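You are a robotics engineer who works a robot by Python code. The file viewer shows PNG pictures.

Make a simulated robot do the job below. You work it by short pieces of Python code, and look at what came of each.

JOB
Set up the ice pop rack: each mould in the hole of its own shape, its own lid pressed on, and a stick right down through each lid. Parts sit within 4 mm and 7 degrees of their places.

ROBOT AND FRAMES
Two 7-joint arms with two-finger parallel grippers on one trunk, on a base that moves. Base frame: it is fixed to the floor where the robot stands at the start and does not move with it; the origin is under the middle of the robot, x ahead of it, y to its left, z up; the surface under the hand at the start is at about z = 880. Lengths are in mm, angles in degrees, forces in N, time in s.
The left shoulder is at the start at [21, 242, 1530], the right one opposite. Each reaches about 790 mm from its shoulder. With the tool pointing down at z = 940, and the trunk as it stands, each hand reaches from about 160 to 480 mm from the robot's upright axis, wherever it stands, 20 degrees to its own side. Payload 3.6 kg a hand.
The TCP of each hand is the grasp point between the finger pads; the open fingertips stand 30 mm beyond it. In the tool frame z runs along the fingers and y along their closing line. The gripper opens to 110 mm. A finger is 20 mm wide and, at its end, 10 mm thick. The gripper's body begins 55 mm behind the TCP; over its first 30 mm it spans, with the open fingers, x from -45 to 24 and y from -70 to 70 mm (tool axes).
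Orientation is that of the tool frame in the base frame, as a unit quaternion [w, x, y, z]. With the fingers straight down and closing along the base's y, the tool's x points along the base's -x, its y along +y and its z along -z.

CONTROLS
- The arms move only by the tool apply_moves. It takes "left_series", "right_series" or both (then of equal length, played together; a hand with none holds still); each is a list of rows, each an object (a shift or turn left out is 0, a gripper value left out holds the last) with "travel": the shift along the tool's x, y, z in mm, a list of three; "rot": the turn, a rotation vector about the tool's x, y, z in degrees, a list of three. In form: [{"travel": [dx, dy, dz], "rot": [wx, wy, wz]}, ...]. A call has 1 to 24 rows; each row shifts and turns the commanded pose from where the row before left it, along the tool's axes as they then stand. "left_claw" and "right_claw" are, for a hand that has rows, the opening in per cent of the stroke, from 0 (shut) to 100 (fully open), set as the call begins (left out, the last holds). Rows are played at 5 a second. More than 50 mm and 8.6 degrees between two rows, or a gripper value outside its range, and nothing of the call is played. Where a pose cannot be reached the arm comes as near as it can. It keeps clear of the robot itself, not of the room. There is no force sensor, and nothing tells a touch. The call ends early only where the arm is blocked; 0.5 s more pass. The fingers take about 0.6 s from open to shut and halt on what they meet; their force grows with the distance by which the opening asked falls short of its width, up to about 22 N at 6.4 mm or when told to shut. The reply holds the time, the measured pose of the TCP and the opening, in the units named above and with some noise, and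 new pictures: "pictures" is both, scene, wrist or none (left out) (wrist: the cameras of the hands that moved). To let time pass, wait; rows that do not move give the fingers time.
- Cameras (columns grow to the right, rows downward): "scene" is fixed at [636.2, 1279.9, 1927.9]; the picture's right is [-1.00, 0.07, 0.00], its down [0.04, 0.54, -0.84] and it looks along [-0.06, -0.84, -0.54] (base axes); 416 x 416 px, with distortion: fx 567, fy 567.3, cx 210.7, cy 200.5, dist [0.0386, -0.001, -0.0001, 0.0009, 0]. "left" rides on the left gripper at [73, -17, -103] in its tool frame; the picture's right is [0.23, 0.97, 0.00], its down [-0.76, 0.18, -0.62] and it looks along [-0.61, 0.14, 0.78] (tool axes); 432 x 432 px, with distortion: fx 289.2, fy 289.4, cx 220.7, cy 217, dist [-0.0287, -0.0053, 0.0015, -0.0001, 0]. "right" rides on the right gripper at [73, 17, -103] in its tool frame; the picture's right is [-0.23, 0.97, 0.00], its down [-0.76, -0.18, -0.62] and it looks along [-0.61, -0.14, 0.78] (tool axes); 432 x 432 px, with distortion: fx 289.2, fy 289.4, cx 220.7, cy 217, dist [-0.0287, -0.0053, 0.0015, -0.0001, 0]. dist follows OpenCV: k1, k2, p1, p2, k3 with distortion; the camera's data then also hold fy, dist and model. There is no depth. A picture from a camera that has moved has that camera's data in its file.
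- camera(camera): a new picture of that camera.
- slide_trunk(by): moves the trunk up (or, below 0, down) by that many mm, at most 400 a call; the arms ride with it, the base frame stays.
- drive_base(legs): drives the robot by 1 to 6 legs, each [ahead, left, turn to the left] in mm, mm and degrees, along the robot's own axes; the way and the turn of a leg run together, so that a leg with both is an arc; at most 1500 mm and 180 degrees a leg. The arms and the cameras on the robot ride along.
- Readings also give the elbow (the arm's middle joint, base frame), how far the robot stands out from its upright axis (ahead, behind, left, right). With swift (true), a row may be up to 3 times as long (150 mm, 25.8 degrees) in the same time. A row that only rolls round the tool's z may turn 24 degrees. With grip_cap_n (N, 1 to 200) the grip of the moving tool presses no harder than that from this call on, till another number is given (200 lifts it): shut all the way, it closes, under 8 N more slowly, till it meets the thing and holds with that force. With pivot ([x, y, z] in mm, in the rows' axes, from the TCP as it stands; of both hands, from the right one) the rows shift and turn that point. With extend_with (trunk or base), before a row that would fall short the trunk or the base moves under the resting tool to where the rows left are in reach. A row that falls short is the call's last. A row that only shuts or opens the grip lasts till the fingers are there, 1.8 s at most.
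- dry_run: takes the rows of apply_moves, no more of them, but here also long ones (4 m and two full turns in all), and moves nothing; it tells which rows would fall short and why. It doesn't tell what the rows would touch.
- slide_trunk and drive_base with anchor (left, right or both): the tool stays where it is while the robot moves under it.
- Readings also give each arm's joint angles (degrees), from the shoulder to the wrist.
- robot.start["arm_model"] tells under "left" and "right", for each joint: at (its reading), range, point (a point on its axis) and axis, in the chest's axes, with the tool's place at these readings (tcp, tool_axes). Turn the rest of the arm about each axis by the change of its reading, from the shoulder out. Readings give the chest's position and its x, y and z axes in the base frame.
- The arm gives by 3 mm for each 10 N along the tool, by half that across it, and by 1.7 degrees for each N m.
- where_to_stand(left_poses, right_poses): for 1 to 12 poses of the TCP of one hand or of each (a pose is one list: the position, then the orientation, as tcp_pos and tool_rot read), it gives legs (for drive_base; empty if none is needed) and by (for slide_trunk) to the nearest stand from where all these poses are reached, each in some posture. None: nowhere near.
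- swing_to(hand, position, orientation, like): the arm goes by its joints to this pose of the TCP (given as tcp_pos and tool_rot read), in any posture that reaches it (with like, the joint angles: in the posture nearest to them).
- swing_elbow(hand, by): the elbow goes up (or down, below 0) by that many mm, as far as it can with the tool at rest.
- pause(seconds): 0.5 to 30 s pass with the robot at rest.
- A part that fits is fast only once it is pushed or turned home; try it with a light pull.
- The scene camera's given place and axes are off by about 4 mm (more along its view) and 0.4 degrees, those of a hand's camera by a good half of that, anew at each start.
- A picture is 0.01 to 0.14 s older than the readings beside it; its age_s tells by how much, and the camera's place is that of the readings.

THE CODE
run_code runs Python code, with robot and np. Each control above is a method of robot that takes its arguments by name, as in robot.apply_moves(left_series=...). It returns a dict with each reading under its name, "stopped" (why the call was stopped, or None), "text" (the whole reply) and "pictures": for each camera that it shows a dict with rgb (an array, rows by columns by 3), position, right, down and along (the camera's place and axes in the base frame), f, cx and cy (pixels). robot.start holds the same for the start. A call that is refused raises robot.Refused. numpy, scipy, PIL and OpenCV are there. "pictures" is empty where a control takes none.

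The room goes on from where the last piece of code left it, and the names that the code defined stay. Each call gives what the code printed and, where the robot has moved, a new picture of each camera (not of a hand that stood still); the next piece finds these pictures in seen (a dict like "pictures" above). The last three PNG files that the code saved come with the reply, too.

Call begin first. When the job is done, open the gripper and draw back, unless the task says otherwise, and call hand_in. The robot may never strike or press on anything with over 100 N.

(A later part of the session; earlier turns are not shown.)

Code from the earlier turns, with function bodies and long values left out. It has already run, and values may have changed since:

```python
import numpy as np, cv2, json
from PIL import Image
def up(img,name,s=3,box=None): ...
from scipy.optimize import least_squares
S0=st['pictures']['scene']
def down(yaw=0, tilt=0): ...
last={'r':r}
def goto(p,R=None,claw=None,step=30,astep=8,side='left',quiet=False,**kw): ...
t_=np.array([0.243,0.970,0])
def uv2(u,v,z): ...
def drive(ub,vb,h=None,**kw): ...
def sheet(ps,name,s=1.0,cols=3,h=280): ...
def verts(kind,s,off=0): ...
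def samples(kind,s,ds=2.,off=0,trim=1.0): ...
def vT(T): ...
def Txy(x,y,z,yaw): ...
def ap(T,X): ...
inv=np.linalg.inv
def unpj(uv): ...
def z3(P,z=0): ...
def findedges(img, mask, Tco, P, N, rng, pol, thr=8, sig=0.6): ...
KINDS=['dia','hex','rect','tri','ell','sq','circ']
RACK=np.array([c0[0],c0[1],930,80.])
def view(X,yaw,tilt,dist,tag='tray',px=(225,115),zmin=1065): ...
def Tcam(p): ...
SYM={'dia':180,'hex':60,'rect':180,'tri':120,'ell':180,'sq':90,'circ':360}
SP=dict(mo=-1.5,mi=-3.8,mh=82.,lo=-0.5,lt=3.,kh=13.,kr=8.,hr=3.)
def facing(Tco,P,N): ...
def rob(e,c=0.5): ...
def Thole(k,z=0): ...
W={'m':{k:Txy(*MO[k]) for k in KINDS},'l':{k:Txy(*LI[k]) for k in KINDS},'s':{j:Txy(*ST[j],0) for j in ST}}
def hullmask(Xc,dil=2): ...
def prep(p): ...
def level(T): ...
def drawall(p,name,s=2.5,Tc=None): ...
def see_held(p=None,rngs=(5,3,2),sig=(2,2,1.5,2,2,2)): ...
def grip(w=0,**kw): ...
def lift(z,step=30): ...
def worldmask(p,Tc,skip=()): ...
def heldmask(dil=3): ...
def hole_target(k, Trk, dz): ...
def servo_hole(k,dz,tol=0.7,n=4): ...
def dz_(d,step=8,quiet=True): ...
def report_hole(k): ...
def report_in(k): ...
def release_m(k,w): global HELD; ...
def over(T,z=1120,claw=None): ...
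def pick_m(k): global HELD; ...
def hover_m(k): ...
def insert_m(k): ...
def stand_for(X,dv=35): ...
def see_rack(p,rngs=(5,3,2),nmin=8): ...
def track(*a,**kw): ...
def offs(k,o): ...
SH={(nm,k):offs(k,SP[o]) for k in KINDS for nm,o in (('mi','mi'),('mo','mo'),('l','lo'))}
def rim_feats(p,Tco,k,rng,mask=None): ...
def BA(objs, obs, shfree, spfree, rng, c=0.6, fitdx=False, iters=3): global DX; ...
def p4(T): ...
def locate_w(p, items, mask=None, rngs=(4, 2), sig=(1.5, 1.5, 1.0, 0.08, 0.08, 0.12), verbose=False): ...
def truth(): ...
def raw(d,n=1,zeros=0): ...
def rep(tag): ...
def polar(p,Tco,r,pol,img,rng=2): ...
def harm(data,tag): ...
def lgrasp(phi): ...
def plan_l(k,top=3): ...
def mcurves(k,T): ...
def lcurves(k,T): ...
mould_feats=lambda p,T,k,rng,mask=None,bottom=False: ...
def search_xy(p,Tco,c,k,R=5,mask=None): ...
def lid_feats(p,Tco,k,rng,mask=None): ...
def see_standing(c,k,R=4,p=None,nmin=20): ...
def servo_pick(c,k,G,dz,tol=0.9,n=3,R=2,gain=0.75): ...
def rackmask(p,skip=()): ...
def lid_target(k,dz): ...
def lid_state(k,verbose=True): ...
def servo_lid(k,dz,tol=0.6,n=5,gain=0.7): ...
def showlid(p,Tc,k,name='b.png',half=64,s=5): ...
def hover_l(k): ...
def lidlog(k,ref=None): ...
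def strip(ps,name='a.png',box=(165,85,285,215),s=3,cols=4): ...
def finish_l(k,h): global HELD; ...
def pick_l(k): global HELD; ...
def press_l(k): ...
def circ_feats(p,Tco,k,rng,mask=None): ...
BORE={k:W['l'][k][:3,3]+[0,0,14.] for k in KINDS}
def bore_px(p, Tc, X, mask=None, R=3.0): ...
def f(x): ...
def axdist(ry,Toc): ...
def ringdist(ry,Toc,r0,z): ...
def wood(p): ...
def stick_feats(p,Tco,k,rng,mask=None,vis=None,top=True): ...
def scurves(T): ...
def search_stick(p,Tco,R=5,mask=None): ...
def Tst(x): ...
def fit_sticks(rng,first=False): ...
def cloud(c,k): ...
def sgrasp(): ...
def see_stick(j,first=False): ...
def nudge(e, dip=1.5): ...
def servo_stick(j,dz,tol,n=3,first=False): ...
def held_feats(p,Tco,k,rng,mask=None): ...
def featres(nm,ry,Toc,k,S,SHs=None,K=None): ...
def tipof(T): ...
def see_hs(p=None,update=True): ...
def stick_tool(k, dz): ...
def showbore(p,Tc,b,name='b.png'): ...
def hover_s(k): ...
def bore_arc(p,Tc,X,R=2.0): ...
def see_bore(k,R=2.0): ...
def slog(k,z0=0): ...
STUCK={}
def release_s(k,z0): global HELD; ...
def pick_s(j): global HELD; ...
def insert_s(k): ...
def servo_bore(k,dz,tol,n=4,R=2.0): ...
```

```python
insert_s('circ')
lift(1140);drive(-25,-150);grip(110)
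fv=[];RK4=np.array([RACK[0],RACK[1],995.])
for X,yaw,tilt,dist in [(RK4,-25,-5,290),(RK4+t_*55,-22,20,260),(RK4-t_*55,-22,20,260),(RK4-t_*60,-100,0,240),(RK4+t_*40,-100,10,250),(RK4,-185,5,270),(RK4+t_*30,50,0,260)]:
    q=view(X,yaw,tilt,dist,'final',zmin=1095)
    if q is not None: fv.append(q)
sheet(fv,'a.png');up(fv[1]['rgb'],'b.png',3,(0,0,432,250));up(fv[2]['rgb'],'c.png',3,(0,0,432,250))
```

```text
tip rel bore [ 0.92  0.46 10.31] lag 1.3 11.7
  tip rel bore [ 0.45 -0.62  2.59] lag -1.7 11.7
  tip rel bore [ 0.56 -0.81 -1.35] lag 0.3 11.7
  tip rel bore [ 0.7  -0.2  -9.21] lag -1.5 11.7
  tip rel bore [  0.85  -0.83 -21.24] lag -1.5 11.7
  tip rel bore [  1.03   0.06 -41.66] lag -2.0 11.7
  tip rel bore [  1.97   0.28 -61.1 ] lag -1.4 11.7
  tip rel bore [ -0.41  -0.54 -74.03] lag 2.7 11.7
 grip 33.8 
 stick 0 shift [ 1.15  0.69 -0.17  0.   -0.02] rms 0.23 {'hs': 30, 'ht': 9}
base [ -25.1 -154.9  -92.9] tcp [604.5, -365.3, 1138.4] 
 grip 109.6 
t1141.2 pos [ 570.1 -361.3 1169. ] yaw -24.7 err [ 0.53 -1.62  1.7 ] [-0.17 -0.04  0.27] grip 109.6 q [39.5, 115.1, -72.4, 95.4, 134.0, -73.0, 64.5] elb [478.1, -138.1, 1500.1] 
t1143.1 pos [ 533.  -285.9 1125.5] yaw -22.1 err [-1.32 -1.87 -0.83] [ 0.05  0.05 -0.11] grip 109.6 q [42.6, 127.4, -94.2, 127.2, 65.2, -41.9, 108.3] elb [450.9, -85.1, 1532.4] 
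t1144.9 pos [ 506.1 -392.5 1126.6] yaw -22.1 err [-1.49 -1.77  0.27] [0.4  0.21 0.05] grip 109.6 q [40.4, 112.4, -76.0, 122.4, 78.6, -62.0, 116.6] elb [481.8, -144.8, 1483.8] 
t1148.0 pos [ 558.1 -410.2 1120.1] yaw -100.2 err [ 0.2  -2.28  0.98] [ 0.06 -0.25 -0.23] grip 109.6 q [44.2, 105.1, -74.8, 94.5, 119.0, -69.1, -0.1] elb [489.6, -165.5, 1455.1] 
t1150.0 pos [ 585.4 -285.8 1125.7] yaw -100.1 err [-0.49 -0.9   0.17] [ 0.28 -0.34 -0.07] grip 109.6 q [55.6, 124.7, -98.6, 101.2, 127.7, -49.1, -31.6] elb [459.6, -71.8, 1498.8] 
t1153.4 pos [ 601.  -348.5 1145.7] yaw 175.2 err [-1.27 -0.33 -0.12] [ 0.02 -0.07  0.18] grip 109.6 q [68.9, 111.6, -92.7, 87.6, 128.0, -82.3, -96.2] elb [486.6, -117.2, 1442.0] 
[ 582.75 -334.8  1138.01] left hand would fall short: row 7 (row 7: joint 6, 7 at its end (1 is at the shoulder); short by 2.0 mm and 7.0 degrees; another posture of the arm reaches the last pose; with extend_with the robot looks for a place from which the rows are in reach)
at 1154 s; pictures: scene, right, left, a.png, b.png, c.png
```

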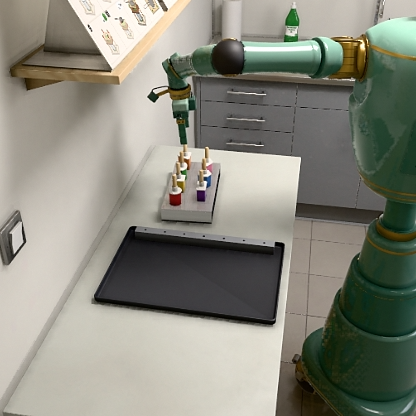

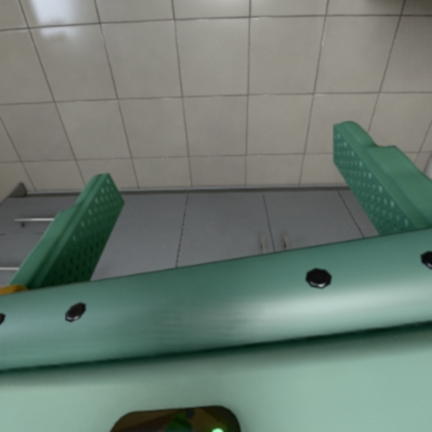

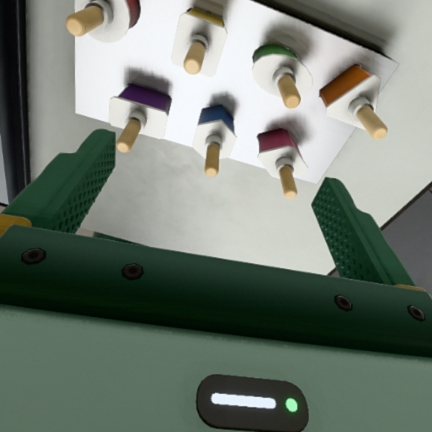

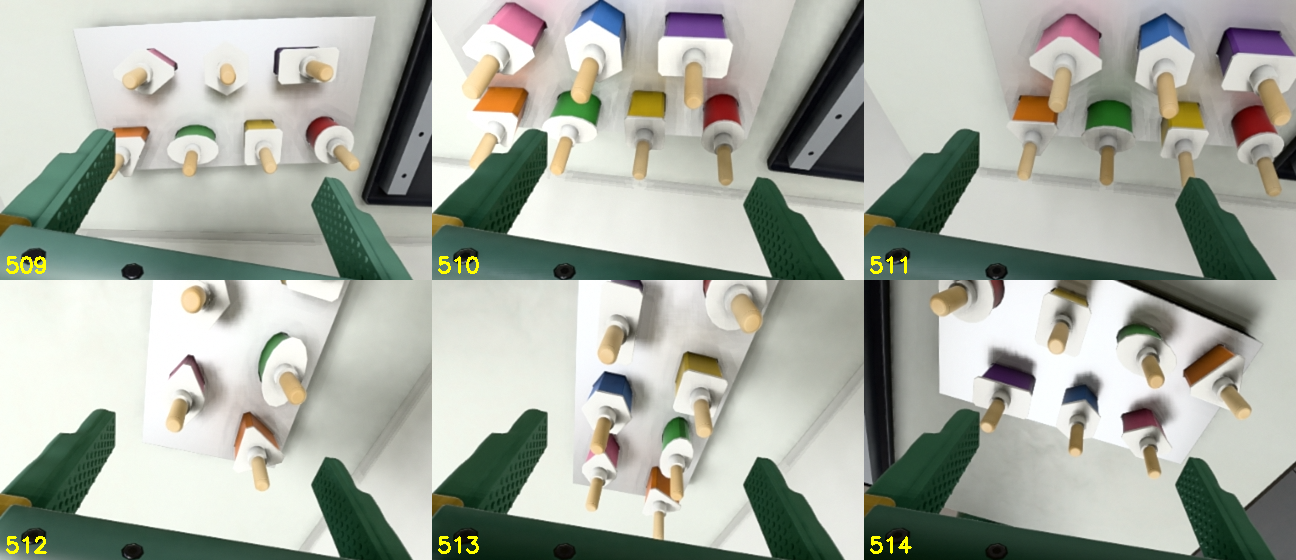

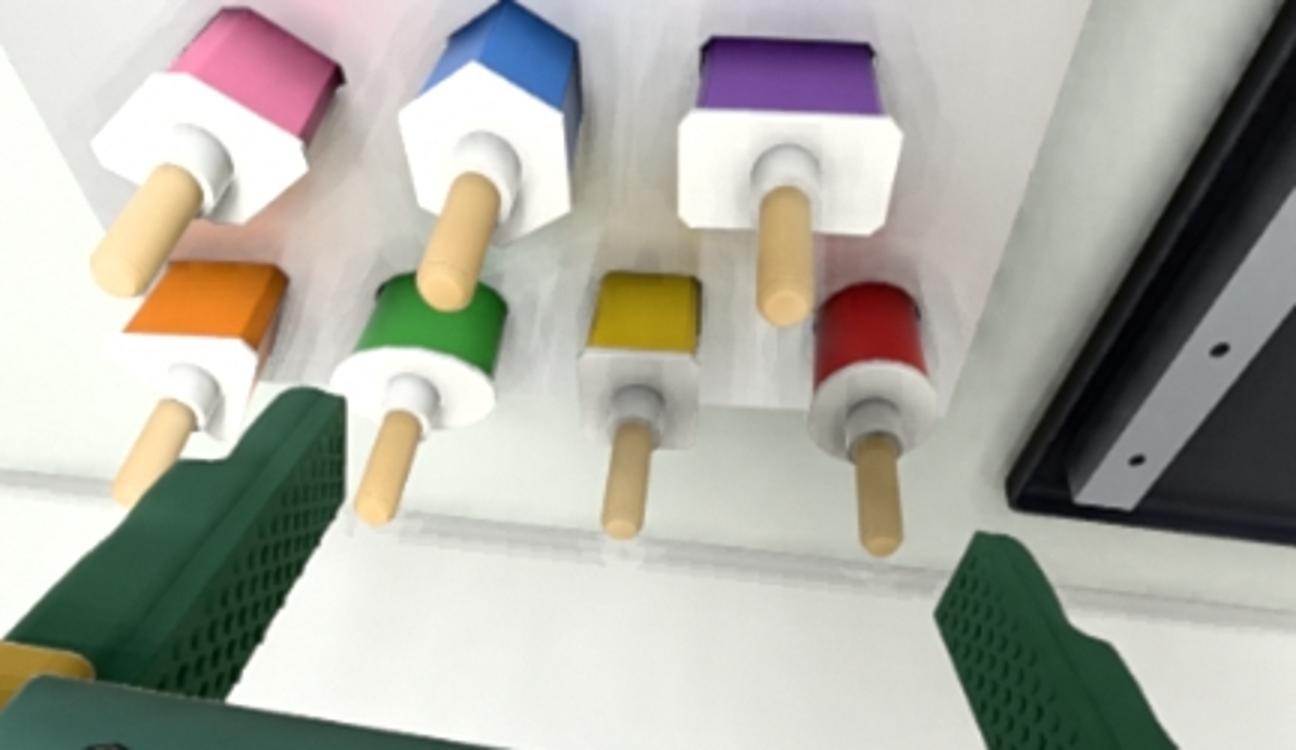

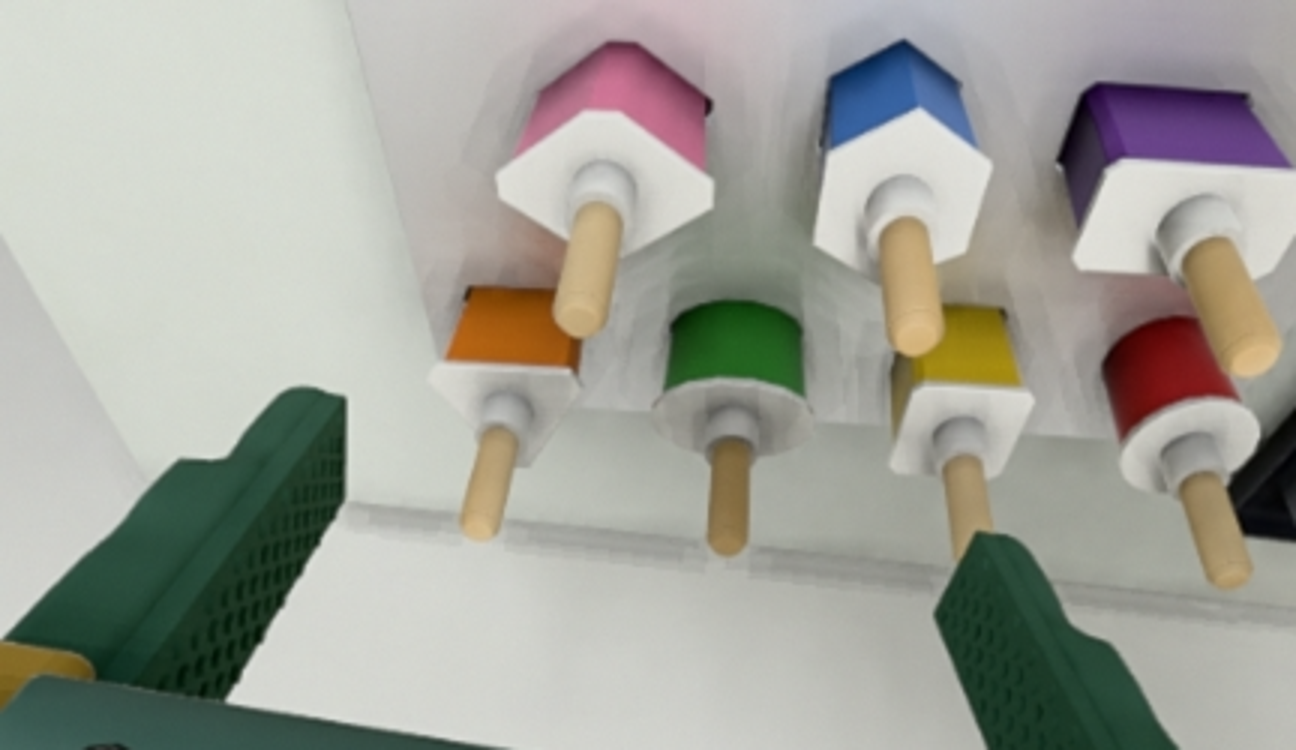

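```python
def occl(p,Tc,k):
    m=prep(p)['mask'].copy();Ti=inv(Tc);d=lambda kk:np.linalg.norm(BORE[kk]-Tc[:3,3])
    for kk in KINDS:
        if kk!=k and d(kk)<d(k): m|=hullmask(ap(Ti@W['s'][STUCK[kk]],np.vstack([z3(verts('circ',[6.5]),-s) for s in(0,40)])),2)
    return m
for k in KINDS:
    T0=W['s'][STUCK[k]];v=np.zeros(5)
    for rng in(3,2):
        F=[(Tcam(q),f) for q in fv for f in stick_feats(q,inv(Tcam(q))@T0@Tst(v),0,rng,occl(q,Tcam(q),k),vis=30)]
        o=least_squares(lambda v:np.concatenate([rob(featres(f[0],f[1],inv(T0@Tst(v))@Tc,0,SP),0.8) for Tc,f in F]+[v/5]),v);v=o.x
    X=ap(inv(Thole(k))@T0@Tst(v),[[0,0,0],[0,0,-39]])
    # lid turn
    Tl=W['l'][k];u=np.zeros(4)
    def lf(q,T,rng):
        P,N=samples(k,SH['l',k],2);fc=facing(T,P,N)>0;m=occl(q,Tcam(q),k)|hullmask(ap(T,np.vstack([z3(verts('circ',[9.]),h) for h in(0,55)])),1)
        uv,ok,n=findedges(q['f3'],m,T,np.c_[P,-SP['lt']*fc],z3(N),rng,0,8);return [(nm,unpj(uv[s])) for nm,s in(('lt',ok&~fc),('lb',ok&fc)) if s.sum()>2]
    for rng in(3,2):
        F=[(Tcam(q),f) for q in fv for f in lf(q,inv(Tcam(q))@Tl@Txy(*u),rng)]
        o=least_squares(lambda u:np.concatenate([rob(featres(f[0],f[1],inv(Tl@Txy(*u))@Tc,k,SP),0.6) for Tc,f in F]+[u/5]),u);u=o.x
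    r_=vT(inv(Thole(k))@Tl@Txy(*u));sy=SYM[k] if k!='circ' else 18
    print('%-5s stick top over rack %.1f, off hole axis'%(k,X[0,2]),X[1,:2],'lean',v[3:],'| lid xyz',r_[:3],'turn %.1f'%((r_[5]+sy/2)%sy-sy/2))
goto(uv2(600,-170,1170),down(-110));goto(uv2(580,-140,1190),down(-60))
drive(-260,-60)
r=robot.pause(seconds=2);last['r']=r;print(r['left_tcp_pos'],r['left_grip_width'],r['right_grip_width'])
sc=robot.camera(camera='scene')['pictures']['scene']
Image.fromarray(np.hstack([cv2.resize(x['rgb'][130:335,85:295],None,fx=3,fy=3,interpolation=cv2.INTER_CUBIC) for x in (S0,sc)])).save('a.png')
```

```text
dia   stick top over rack 101.6, off hole axis [-1.   -0.92] lean [-0.07 -0.29] | lid xyz [-1.63 -0.48 46.87] turn 0.7
hex   stick top over rack 101.8, off hole axis [ 0.25 -1.69] lean [ 0.15 -1.52] | lid xyz [-0.26 -0.22 47.09] turn -0.3
rect  stick top over rack 101.5, off hole axis [ 1.39 -1.51] lean [ 1.23 -1.68] | lid xyz [ 0.31 -0.34 47.6 ] turn -1.0
tri   stick top over rack 101.1, off hole axis [-0.82  0.6 ] lean [-0.22 -0.52] | lid xyz [-0.27  0.44 47.12] turn -0.7
ell   stick top over rack 101.3, off hole axis [-0.13 -1.02] lean [-0.12 -1.06] | lid xyz [-0.59 -0.66 46.63] turn 0.4
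sq    stick top over rack 101.5, off hole axis [-0.89 -0.81] lean [ 0.23 -0.2 ] | lid xyz [-0.96 -0.47 47.22] turn -0.6
circ  stick top over rack 101.5, off hole axis [ 0.28 -0.2 ] lean [0.7 0.6] | lid xyz [ 0.06 -0.65 46.95] turn 6.5
t1156.4 pos [ 539.  -310.7 1171. ] yaw -109.7 err [-1.69  0.    1.  ] [ 0.07 -0.09  0.3 ] grip 109.6 q [52.1, 125.3, -83.9, 112.2, 120.4, -67.7, -13.6] elb [459.2, -75.2, 1512.5] 
t1158.1 pos [ 525.3 -278.  1190.6] yaw -59.8 err [-3.28 -1.26  0.6 ] [-0.23 -0.4   0.16] grip 109.6 q [42.4, 133.9, -82.6, 118.1, 124.0, -57.9, 28.2] elb [431.6, -68.0, 1558.8] 
base [-260.3  -64.2  -92.6] tcp [323.2, -126.4, 1191.2] 
[325.0, -127.6, 1190.0] 109.6 110.3
at 1162 s; pictures: scene, right, left, a.png
```

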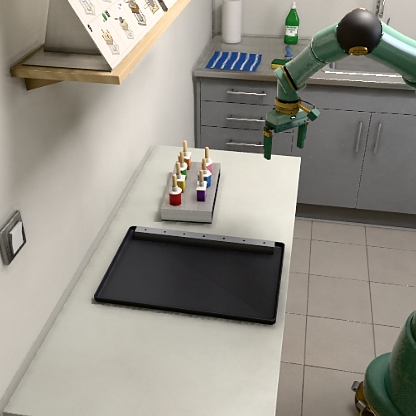

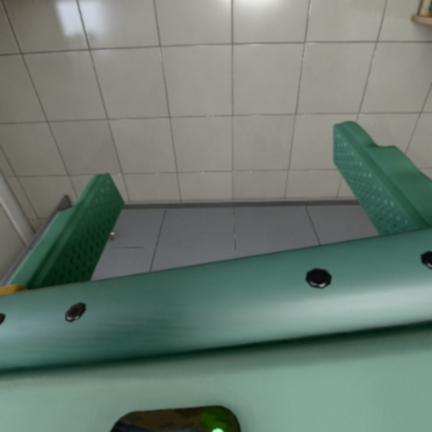

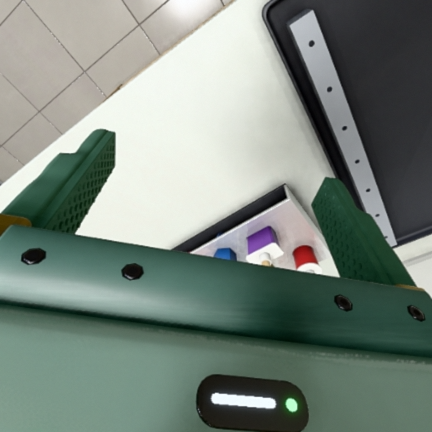

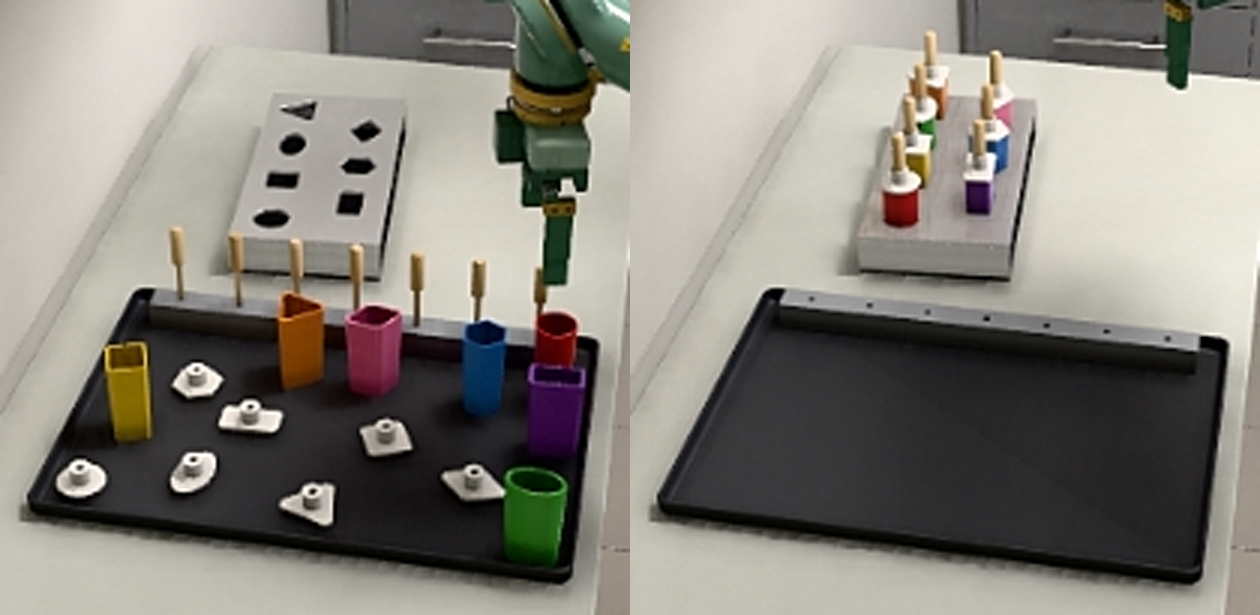

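Request:
hand_in()

```text
Handed in.
```

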